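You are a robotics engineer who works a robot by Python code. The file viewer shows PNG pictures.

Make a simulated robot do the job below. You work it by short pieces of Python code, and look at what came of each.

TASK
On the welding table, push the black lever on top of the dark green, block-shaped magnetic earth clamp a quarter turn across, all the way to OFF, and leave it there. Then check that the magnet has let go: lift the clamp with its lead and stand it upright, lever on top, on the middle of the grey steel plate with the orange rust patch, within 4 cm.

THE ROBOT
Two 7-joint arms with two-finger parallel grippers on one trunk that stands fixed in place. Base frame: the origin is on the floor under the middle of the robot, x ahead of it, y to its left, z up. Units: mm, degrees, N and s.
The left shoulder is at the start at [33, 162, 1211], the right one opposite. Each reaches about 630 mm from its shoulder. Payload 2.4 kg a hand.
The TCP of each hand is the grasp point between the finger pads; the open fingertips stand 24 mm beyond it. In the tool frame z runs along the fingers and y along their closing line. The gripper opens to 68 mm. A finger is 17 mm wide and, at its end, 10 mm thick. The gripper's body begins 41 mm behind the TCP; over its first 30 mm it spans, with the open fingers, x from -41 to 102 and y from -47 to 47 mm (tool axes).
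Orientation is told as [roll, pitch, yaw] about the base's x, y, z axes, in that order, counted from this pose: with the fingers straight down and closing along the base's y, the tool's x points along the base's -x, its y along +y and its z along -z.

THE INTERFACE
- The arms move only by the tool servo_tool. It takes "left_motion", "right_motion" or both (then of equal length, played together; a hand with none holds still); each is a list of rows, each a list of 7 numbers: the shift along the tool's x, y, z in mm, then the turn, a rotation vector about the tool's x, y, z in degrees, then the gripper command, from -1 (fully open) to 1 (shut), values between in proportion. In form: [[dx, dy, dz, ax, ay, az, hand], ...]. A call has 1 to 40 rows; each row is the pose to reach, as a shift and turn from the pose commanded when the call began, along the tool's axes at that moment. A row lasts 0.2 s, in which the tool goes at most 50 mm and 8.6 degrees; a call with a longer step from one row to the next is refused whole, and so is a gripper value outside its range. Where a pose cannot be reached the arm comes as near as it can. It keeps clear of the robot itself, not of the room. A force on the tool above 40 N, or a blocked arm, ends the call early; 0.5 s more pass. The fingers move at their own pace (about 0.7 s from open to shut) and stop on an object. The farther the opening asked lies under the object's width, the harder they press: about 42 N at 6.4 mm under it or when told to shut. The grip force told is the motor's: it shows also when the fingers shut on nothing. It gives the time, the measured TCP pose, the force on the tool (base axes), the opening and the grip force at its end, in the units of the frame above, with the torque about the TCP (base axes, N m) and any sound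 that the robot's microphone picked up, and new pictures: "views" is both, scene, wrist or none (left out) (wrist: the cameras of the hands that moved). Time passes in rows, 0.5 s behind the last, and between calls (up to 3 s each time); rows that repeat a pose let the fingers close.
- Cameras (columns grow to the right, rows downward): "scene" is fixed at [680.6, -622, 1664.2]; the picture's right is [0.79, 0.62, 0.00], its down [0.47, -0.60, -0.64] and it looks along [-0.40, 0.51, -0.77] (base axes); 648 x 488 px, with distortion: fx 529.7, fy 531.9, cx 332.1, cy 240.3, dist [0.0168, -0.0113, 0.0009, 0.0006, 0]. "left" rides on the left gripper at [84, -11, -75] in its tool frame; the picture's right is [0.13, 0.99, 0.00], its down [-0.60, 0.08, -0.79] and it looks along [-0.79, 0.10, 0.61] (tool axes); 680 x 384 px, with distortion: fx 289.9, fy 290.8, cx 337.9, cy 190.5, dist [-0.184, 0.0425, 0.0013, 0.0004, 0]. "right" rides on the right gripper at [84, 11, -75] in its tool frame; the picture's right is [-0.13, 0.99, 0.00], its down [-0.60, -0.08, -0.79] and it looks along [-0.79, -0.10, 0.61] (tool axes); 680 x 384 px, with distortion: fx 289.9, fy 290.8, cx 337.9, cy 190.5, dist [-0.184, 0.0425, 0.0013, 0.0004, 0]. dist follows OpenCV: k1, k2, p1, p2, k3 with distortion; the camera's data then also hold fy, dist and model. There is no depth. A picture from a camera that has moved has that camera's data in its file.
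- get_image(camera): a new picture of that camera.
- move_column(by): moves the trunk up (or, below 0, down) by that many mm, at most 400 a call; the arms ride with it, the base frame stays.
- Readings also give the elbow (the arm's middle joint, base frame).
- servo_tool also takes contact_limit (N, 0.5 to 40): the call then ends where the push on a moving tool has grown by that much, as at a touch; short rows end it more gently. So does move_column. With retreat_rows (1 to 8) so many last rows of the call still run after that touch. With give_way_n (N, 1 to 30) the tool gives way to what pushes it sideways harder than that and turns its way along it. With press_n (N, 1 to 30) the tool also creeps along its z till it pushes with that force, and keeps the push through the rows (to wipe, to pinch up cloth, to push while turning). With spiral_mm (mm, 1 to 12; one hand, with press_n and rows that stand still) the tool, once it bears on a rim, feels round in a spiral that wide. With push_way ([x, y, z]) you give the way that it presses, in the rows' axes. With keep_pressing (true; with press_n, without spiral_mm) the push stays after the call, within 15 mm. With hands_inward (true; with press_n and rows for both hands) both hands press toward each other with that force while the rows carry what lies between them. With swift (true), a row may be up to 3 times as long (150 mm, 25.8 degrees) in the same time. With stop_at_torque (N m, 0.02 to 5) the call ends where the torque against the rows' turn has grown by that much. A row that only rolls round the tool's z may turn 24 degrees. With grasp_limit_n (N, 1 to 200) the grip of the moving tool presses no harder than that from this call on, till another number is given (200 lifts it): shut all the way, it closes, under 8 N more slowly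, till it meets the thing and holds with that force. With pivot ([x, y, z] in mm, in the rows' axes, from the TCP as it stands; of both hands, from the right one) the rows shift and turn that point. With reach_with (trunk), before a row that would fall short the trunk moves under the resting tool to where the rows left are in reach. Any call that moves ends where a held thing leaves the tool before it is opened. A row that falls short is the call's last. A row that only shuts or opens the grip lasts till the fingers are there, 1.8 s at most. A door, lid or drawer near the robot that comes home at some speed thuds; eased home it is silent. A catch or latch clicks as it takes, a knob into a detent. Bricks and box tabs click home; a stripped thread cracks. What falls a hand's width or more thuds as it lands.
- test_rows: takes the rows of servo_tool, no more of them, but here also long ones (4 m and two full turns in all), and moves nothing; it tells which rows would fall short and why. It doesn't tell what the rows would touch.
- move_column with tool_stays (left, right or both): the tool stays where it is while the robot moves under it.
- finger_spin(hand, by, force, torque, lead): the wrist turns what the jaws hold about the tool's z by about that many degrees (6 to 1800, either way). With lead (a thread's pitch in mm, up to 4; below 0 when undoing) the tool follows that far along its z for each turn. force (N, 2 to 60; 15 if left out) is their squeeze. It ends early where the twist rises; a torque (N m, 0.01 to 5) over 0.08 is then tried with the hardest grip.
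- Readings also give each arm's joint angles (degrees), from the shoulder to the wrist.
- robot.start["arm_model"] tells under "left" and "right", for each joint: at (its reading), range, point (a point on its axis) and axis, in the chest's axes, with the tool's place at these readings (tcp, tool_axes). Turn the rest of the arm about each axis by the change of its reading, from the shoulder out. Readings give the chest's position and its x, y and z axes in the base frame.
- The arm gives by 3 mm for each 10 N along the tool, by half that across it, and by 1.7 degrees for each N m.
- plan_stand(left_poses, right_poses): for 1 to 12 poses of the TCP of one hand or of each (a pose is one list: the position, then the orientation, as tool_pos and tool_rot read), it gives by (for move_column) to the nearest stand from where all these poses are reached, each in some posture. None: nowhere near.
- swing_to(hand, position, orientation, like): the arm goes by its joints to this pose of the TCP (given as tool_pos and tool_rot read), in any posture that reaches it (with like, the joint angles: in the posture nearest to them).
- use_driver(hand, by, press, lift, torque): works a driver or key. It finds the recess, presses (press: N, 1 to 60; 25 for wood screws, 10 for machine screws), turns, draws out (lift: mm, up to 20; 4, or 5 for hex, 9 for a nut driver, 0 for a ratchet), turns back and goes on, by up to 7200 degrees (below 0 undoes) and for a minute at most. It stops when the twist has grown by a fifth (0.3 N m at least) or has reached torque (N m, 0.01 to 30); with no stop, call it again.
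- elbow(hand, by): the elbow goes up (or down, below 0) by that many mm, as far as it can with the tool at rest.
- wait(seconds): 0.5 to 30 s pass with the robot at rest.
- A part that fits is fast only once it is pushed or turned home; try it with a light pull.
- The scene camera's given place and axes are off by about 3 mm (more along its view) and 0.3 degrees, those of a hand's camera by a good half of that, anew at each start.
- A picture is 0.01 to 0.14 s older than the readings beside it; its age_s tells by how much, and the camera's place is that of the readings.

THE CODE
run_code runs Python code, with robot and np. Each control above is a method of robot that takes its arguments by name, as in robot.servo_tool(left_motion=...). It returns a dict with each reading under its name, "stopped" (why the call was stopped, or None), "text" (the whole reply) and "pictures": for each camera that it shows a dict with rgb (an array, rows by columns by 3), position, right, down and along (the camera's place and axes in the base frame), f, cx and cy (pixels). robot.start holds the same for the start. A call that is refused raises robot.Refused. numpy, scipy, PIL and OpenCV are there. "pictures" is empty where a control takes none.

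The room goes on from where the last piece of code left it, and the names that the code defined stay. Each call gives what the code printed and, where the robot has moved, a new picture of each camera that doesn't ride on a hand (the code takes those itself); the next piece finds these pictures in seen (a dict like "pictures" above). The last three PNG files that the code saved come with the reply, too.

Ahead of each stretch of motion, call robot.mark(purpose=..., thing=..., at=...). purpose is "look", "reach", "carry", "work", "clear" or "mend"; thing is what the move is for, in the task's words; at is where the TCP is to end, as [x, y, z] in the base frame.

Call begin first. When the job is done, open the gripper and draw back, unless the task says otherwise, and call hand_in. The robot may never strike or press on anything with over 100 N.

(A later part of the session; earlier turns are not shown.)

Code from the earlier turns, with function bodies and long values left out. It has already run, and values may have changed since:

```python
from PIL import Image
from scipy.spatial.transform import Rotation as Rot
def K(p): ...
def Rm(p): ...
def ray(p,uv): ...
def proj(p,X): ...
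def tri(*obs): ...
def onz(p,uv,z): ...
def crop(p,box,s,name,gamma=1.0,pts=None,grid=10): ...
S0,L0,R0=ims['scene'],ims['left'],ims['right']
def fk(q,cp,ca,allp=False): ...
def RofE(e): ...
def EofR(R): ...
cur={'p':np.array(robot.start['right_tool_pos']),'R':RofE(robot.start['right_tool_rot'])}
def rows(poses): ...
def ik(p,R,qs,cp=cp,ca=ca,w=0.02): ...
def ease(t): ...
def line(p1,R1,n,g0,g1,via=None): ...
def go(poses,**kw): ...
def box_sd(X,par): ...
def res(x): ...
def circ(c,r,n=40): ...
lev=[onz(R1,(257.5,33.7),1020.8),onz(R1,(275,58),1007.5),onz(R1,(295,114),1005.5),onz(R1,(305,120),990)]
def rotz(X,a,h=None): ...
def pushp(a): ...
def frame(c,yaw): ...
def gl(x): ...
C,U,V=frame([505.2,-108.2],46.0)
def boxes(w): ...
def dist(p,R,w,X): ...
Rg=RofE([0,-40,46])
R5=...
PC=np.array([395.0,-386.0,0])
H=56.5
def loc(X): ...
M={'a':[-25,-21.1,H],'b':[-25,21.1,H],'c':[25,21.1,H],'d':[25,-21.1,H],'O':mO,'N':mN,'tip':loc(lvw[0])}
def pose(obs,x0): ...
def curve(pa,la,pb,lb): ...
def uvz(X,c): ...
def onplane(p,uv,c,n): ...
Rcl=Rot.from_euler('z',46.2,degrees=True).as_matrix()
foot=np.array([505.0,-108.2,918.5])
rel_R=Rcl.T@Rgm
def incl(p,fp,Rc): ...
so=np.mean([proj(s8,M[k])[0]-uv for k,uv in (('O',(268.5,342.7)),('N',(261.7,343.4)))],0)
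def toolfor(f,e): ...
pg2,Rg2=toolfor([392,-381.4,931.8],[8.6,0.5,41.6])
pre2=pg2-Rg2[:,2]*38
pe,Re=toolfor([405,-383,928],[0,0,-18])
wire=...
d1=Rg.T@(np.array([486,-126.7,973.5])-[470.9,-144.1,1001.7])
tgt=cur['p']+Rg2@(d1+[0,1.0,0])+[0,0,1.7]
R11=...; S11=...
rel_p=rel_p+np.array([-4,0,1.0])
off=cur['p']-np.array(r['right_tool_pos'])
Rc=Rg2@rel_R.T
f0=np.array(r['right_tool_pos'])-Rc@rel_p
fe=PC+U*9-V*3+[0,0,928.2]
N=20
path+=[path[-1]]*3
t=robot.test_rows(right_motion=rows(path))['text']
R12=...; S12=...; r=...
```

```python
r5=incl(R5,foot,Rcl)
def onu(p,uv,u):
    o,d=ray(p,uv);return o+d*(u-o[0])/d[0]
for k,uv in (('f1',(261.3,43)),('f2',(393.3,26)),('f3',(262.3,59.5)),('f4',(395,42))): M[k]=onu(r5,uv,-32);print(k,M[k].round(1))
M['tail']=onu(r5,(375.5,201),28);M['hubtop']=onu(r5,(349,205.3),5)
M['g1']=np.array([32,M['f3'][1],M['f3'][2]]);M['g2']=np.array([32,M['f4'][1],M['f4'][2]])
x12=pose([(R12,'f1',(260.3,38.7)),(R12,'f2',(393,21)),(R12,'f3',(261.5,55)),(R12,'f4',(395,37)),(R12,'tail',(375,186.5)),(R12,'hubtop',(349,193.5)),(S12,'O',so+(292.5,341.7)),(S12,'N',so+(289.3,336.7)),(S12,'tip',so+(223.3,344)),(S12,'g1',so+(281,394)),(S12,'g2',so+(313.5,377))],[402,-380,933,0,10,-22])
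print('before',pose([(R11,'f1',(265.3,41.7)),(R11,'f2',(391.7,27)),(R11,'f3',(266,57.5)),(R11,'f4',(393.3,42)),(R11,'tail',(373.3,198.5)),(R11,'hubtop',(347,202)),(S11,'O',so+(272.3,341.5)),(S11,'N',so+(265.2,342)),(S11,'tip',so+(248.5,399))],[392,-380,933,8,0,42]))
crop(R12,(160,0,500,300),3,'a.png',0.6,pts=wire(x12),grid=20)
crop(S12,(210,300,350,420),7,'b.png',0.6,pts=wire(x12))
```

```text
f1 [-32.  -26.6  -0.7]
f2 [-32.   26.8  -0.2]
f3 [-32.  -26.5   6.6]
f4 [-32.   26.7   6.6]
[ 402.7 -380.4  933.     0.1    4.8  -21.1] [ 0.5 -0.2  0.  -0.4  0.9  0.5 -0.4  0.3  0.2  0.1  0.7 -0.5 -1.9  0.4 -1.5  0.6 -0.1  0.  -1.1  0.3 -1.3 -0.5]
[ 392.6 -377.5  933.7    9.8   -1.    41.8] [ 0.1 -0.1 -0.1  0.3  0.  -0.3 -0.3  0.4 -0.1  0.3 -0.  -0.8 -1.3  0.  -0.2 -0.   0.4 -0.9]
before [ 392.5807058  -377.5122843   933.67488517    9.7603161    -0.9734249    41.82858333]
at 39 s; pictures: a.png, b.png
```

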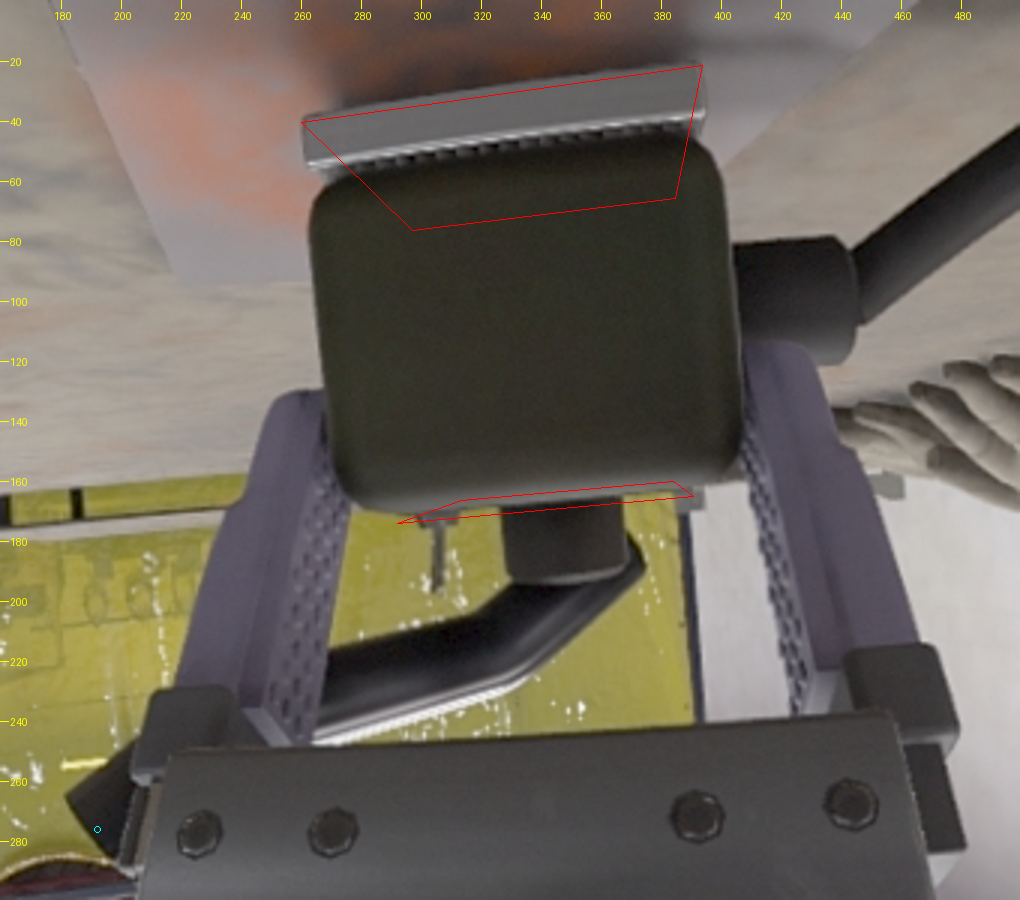

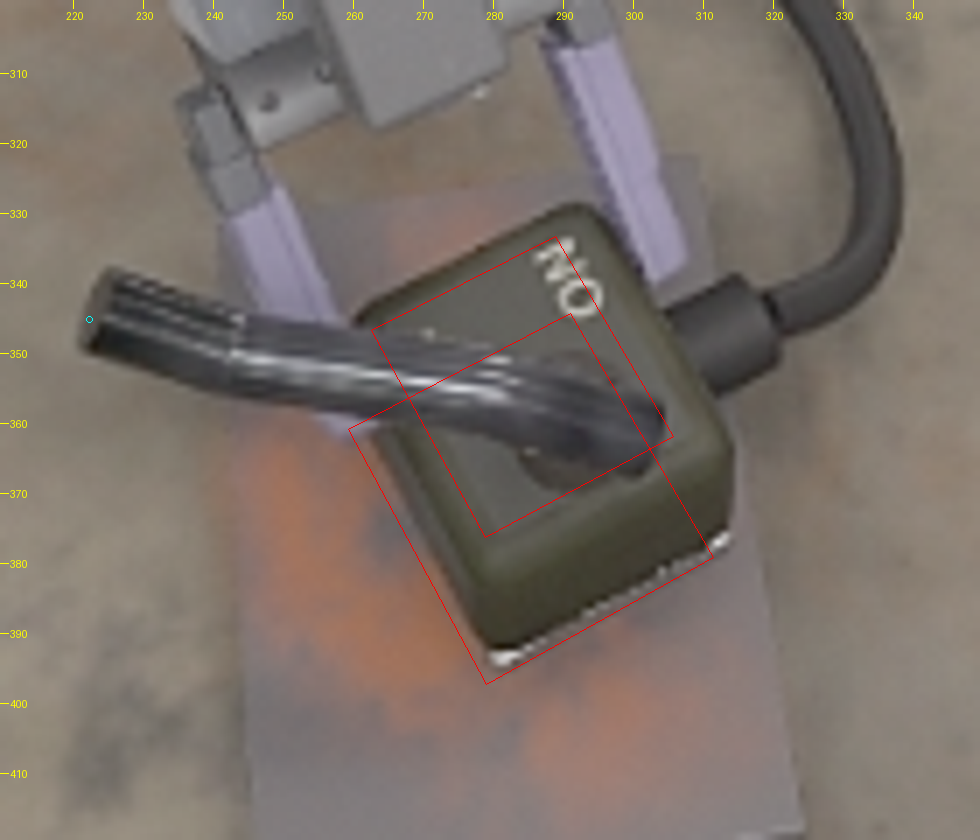

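```python
Rc=Rot.from_euler('xyz',x12[3:],degrees=True).as_matrix();E=x12[:3]+Rc@[32,0,0];ax=Rc[:,1]
p0=cur['p'].copy();Ra=cur['R'].copy();path=[]
for s_ in (0.2,0.55,0.85,1):
    Q=Rot.from_rotvec(ax*np.radians(-5.5*s_)).as_matrix();path.append((E+Q@(p0-E)+[0,0,0.7*s_],Q@Ra,1))
robot.mark(purpose='mend',thing='magnetic earth clamp',at=path[-1][0].round().tolist())
r=go(path,contact_limit=10,views='both')
S13,R13=r['pictures']['scene'],r['pictures']['right']
robot.mark(purpose='clear',thing='magnetic earth clamp',at=(cur['p']-cur['R'][:,2]*80+[0,0,45]).round().tolist())
r=go([(cur['p'],cur['R'],-1)],views='both')
S14,R14=r['pictures']['scene'],r['pictures']['right']
crop(R13,(160,0,500,300),3,'a.png',0.6,grid=20)
crop(R14,(160,0,500,300),3,'b.png',0.6,grid=20)
crop(S14,(210,270,350,420),7,'c.png',0.6)
```

```text
clock: 40.5
left_tool_pos: [325.8, 24.4, 1243.6]
left_tool_rot: [0.1, 0.2, 0.0]
left_ft_force: [1.1, -0.6, 0.6]
left_moment: [0.03, 0.03, 0.02]
left_grip_width: 68.0
left_finger_force: 0.1
left_joint angles: [115.1, 16.9, -72.0, 84.2, 110.5, -115.2, 75.3]
left_elbow: [246.8, 207.8, 1308.3]
right_tool_pos: [370.5, -365.8, 984.6]
right_tool_rot: [0.3, -45.7, -21.8]
right_ft_force: [0.7, -1.4, 6.9]
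right_moment: [-0.1, 0.05, 0.0]
right_grip_width: 59.8
right_finger_force: 41.3
right_joint angles: [54.6, 86.6, -77.1, 114.0, 27.1, -47.1, 79.9]
right_elbow: [66.5, -397.6, 1189.1]
right joints allow a turn about the tool's z of: [90.0, -250.0]
trunk travel left (down, up): [-425.0, 424.0]
chest position: [18.5, -1.6, 1211.0]
chest axes: [[0.9984, 0.0003, -0.0567], [-0.0002, 1.0, 0.0016], [0.0567, -0.0016, 0.9984]]
clock: 41.6
left_tool_pos: [325.6, 24.2, 1243.6]
left_tool_rot: [0.1, 0.2, 0.0]
left_ft_force: [0.6, 0.2, 0.1]
left_mean force: [0.25, 0.03, 0.02]
left_moment: [0.01, 0.01, 0.01]
left_grip_width: 68.0
left_finger_force: 0.0
left_joint angles: [115.2, 17.1, -71.9, 84.5, 110.7, -115.2, 75.5]
left_elbow: [248.3, 207.8, 1306.6]
right_tool_pos: [370.7, -365.9, 984.8]
right_tool_rot: [0.4, -45.8, -21.8]
right_ft_force: [0.7, 0.1, -0.4]
right_mean force: [-0.02, -0.34, -0.58]
right_moment: [0.0, 0.03, 0.01]
right_grip_width: 68.0
right_finger_force: 0.1
right_joint angles: [54.6, 86.7, -77.0, 114.2, 27.3, -47.1, 79.7]
right_elbow: [64.7, -398.8, 1193.3]
right joints allow a turn about the tool's z of: [90.0, -250.0]
trunk travel left (down, up): [-425.0, 424.0]
chest position: [18.9, -2.9, 1212.1]
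chest axes: [[0.9984, 0.0002, -0.0573], [-0.0001, 1.0, 0.002], [0.0573, -0.002, 0.9984]]
at 42 s; pictures: scene, a.png, b.png, c.png
```

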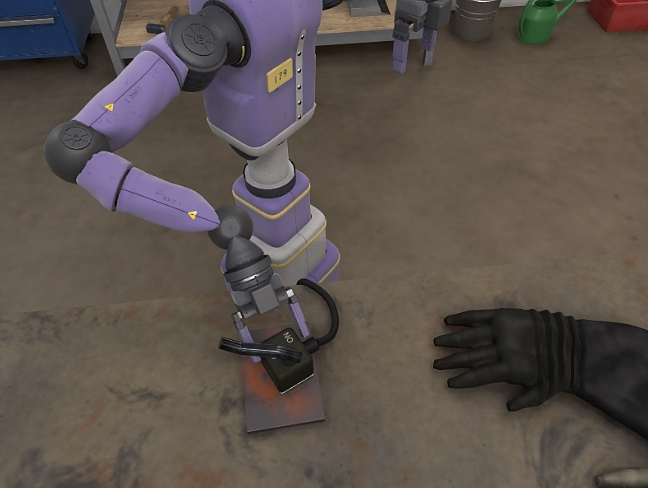

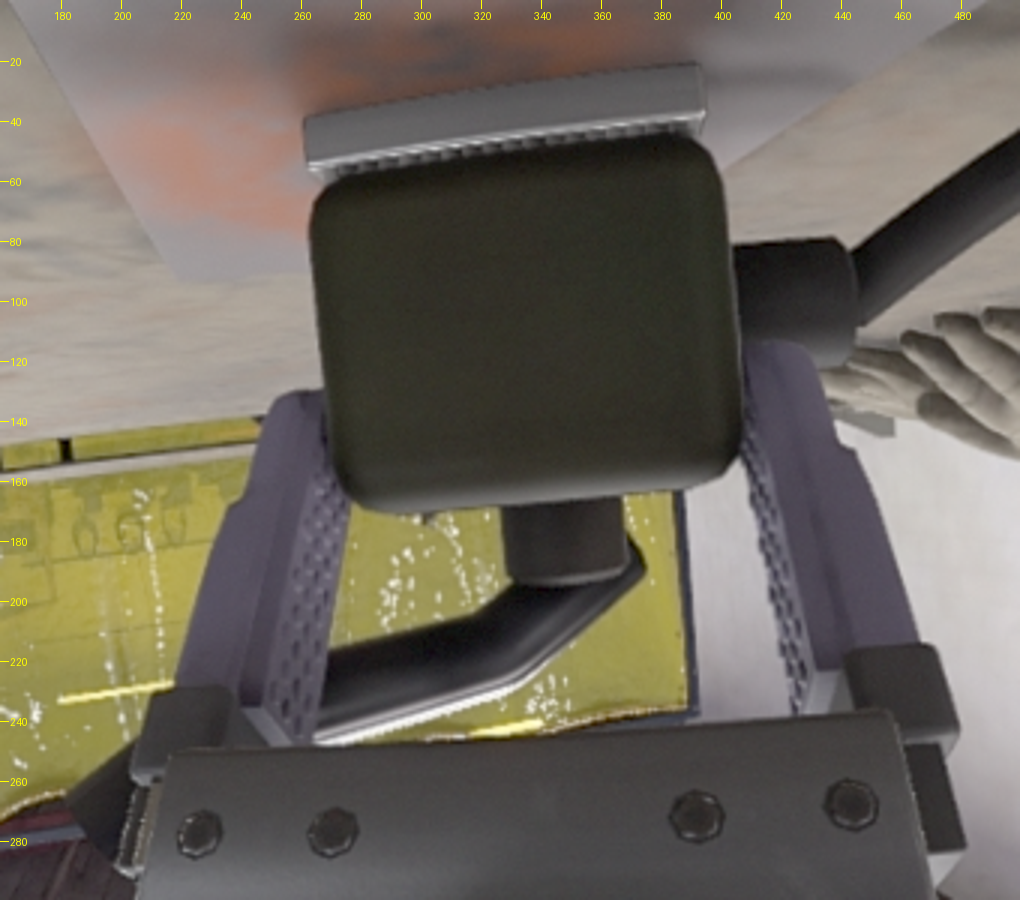

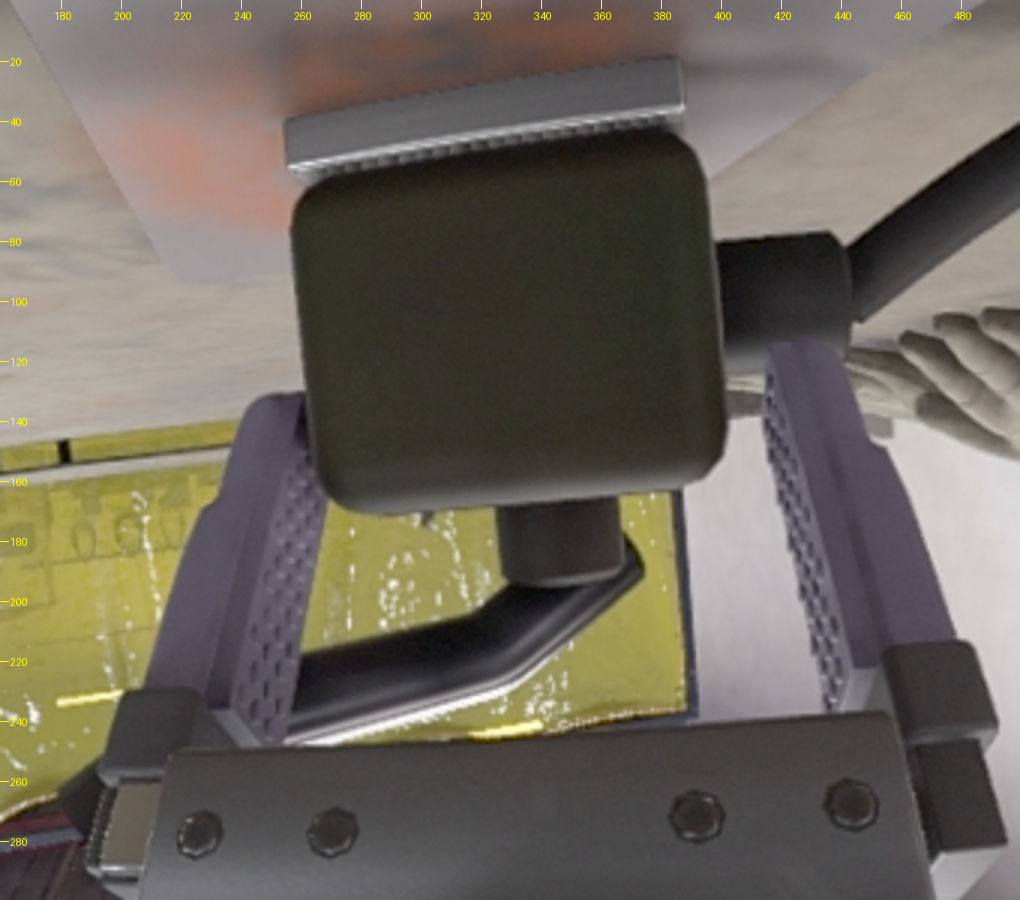

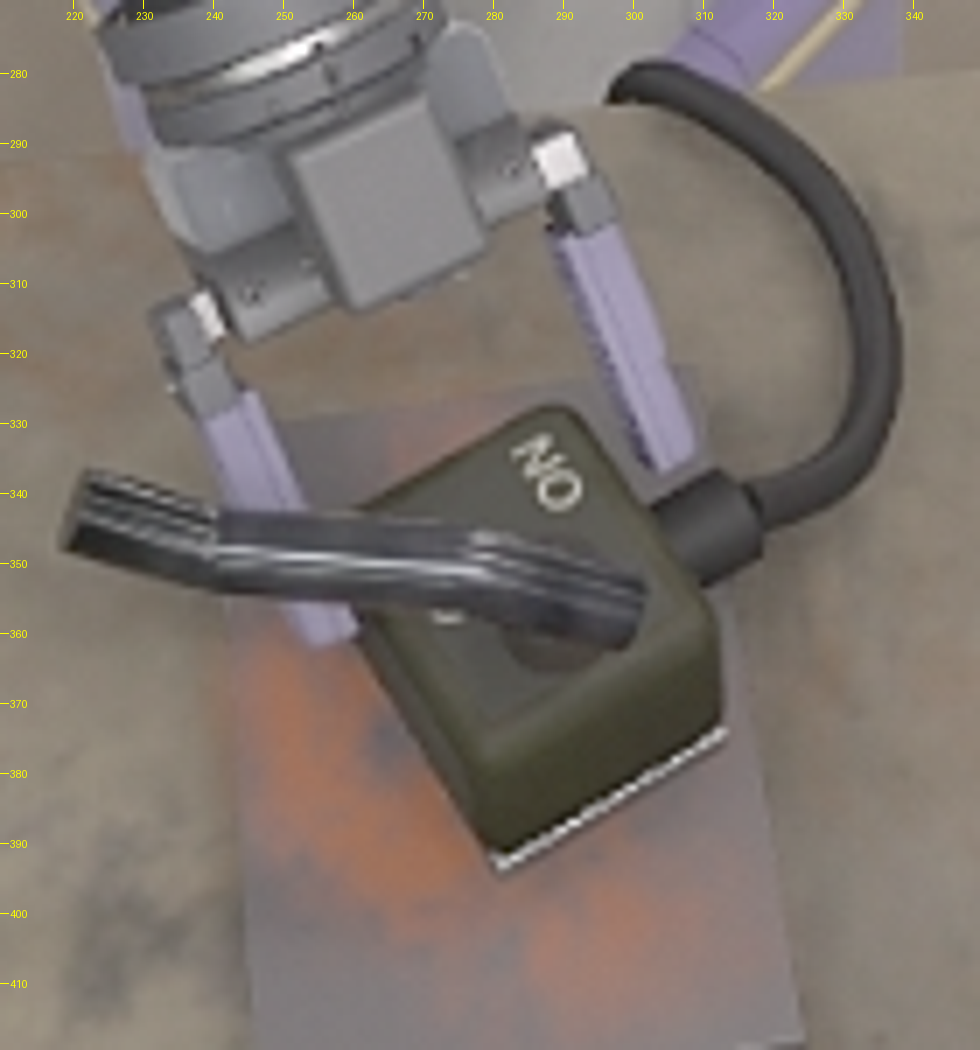

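```python
p0=cur['p'].copy();Ra=cur['R'].copy()
end=p0-Ra[:,2]*95+[0,0,40]-Ra[:,1]*2
path=line(end,Ra,9,-1,-1,via=[p0-Ra[:,2]*40-Ra[:,1]*4,p0-Ra[:,2]*85-Ra[:,1]*2])
t=robot.test_rows(right_motion=rows(path))['text'];print(t)
if t.startswith('every'):
    robot.mark(purpose='clear',thing='magnetic earth clamp',at=end.round().tolist())
    r=go(path,views='both')
    S15,R15=r['pictures']['scene'],r['pictures']['right'];L15=robot.get_image(camera='left')['pictures']['left']
    crop(R15,(200,0,480,180),4,'a.png',0.6,grid=20)
    crop(S15,(210,270,350,420),7,'b.png',0.6)
    crop(L15,(0,0,140,90),8,'c.png',0.6)
```

```text
every row is in reach
clock: 43.9
left_tool_pos: [325.7, 24.2, 1243.5]
left_tool_rot: [0.1, 0.2, 0.0]
left_ft_force: [0.0, 0.2, -0.3]
left_moment: [-0.05, 0.02, 0.01]
left_grip_width: 68.0
left_finger_force: 0.1
left_joint angles: [115.1, 17.0, -71.9, 84.3, 110.6, -115.2, 75.4]
left_elbow: [246.4, 207.0, 1304.5]
right_tool_pos: [305.3, -342.3, 1088.5]
right_tool_rot: [0.4, -45.5, -22.3]
right_ft_force: [0.7, 0.1, 0.0]
right_moment: [-0.04, 0.0, 0.01]
right_grip_width: 68.0
right_finger_force: 0.0
right_joint angles: [60.4, 107.6, -64.5, 139.9, 47.3, -58.3, 73.5]
right_elbow: [-2.4, -398.0, 1247.8]
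right joints allow a turn about the tool's z of: [100.0, -320.0]
trunk travel left (down, up): [-425.0, 424.0]
chest position: [18.4, -2.7, 1212.1]
chest axes: [[0.9984, 0.0001, -0.0569], [0.0, 1.0, 0.0018], [0.0569, -0.0018, 0.9984]]
at 44 s; pictures: scene, a.png, b.png, c.png
```

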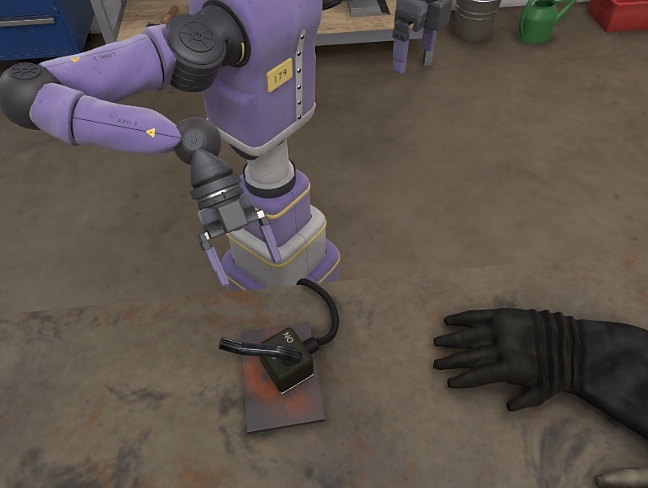

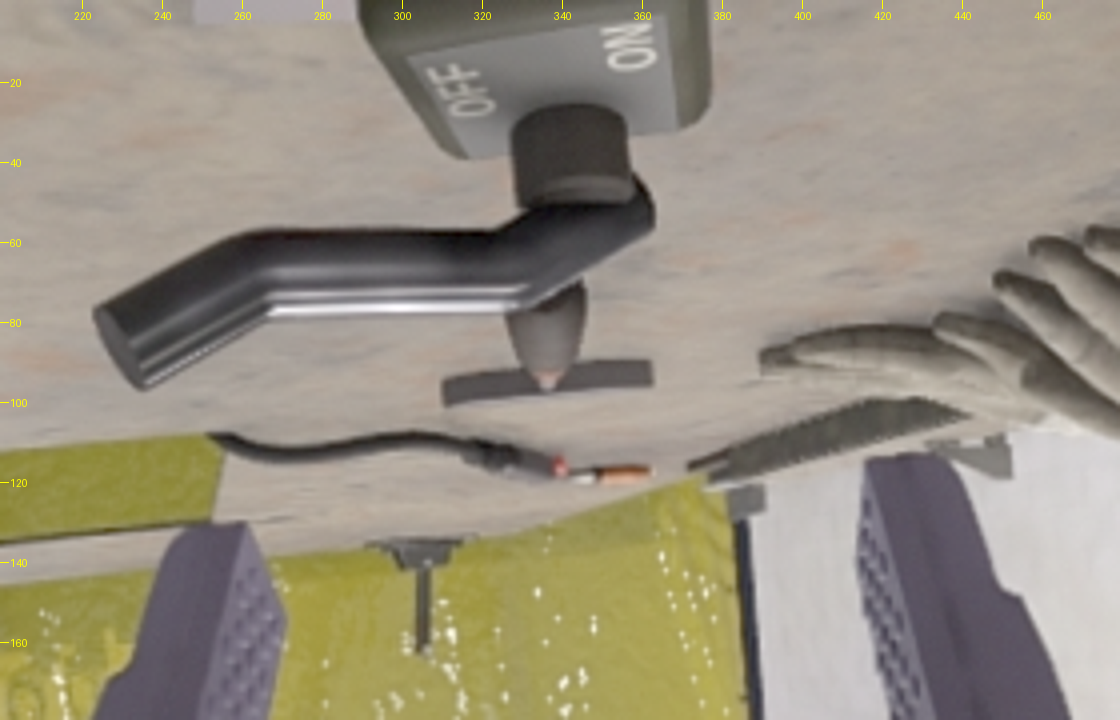

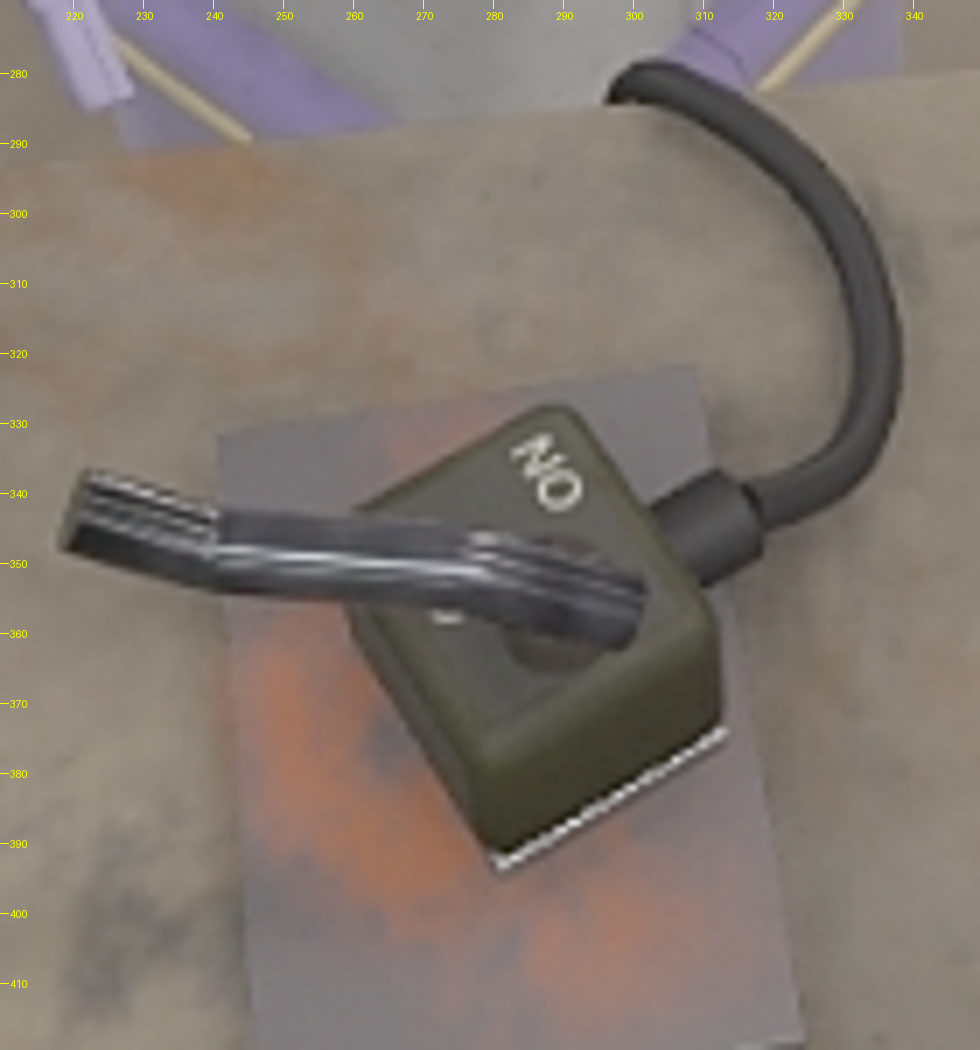

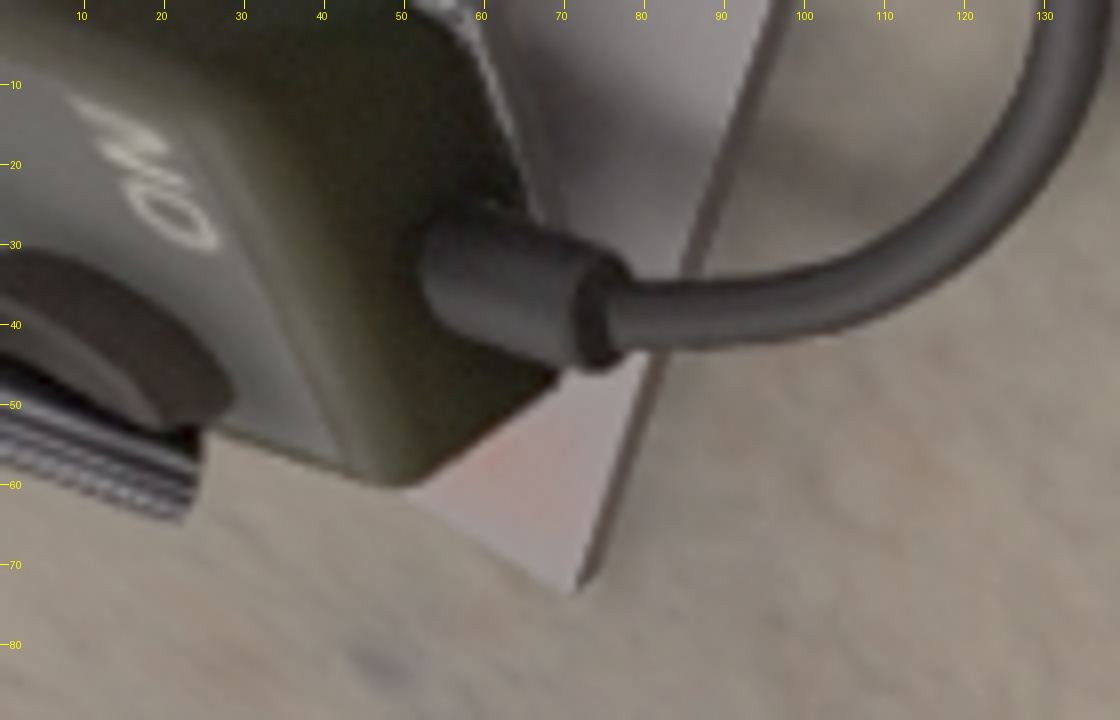

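```python
xf=pose([(R15,'a',(301,12.7)),(R15,'b',(366,2.7)),(R15,'c',(368.3,31)),(R15,'d',(316,37.5)),(R15,'O',(357.3,14.3)),(S15,'O',so+(289.3,339.7)),(S15,'N',so+(285.7,335)),(S15,'g1',so+(280.5,393)),(S15,'g2',so+(313.3,374)),(L15,'O',(21,26.7)),(L15,'c',(42.3,57))],[402,-380,929,0,0,-20])
print('off the middle',np.linalg.norm(xf[:2]-PC[:2]).round(1))
tip=tri((R15,(229.3,86)),(S15,tuple(so+(220,342.5))))[0]
Rc=Rot.from_euler('xyz',xf[3:],degrees=True).as_matrix();tl=Rc.T@(tip-xf[:3])
C0,U0,V0=frame([504,-107.4],45.3);t0=np.array([(lev[0]-C0)@U0,(lev[0]-C0)@V0])
ang=lambda t:np.degrees(np.arctan2(t[1],t[0]-16))%360
print(tl.round(1),M['tip'],'lever turned',(ang(tl)-ang(t0)).round(1),'just after the push',(ang(M['tip'])-ang(t0)).round(1))
S16=robot.get_image(camera='scene')['pictures']['scene']
Image.fromarray(np.clip(np.abs(S16['rgb'].astype(int)-S0['rgb'])*4,0,255).astype(np.uint8)).save('a.png')
```

```text
[ 400.5 -378.1  926.3    1.4    1.3  -19.2] [ 2.2 -0.4 -0.2  1.1  0.1 -0.1  2.  -0.5  0.6 -0.6 -0.8  1.2 -0.2  1.4  0.4  0.7 -1.1  0.8 -1.1 -1.  -1.7 -1.2]
off the middle 9.6
[-36.5 -72.8 102.5] [-35.2 -72.5  98. ] lever turned 88.1 just after the push 88.7
at 44 s; pictures: a.png
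```

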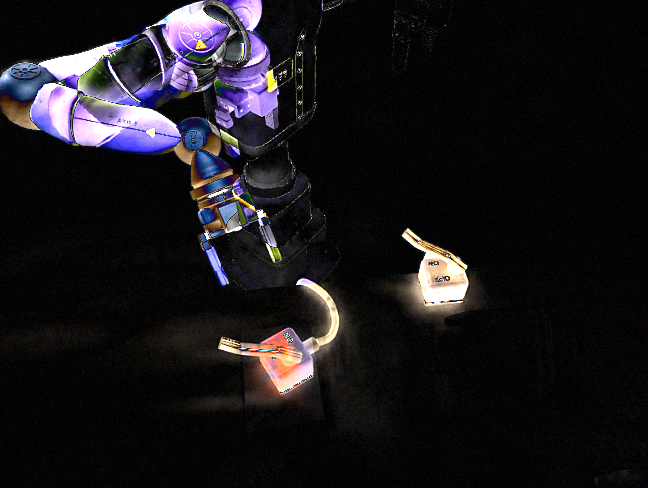

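Request:
hand_in()

```text
Handed in.
```

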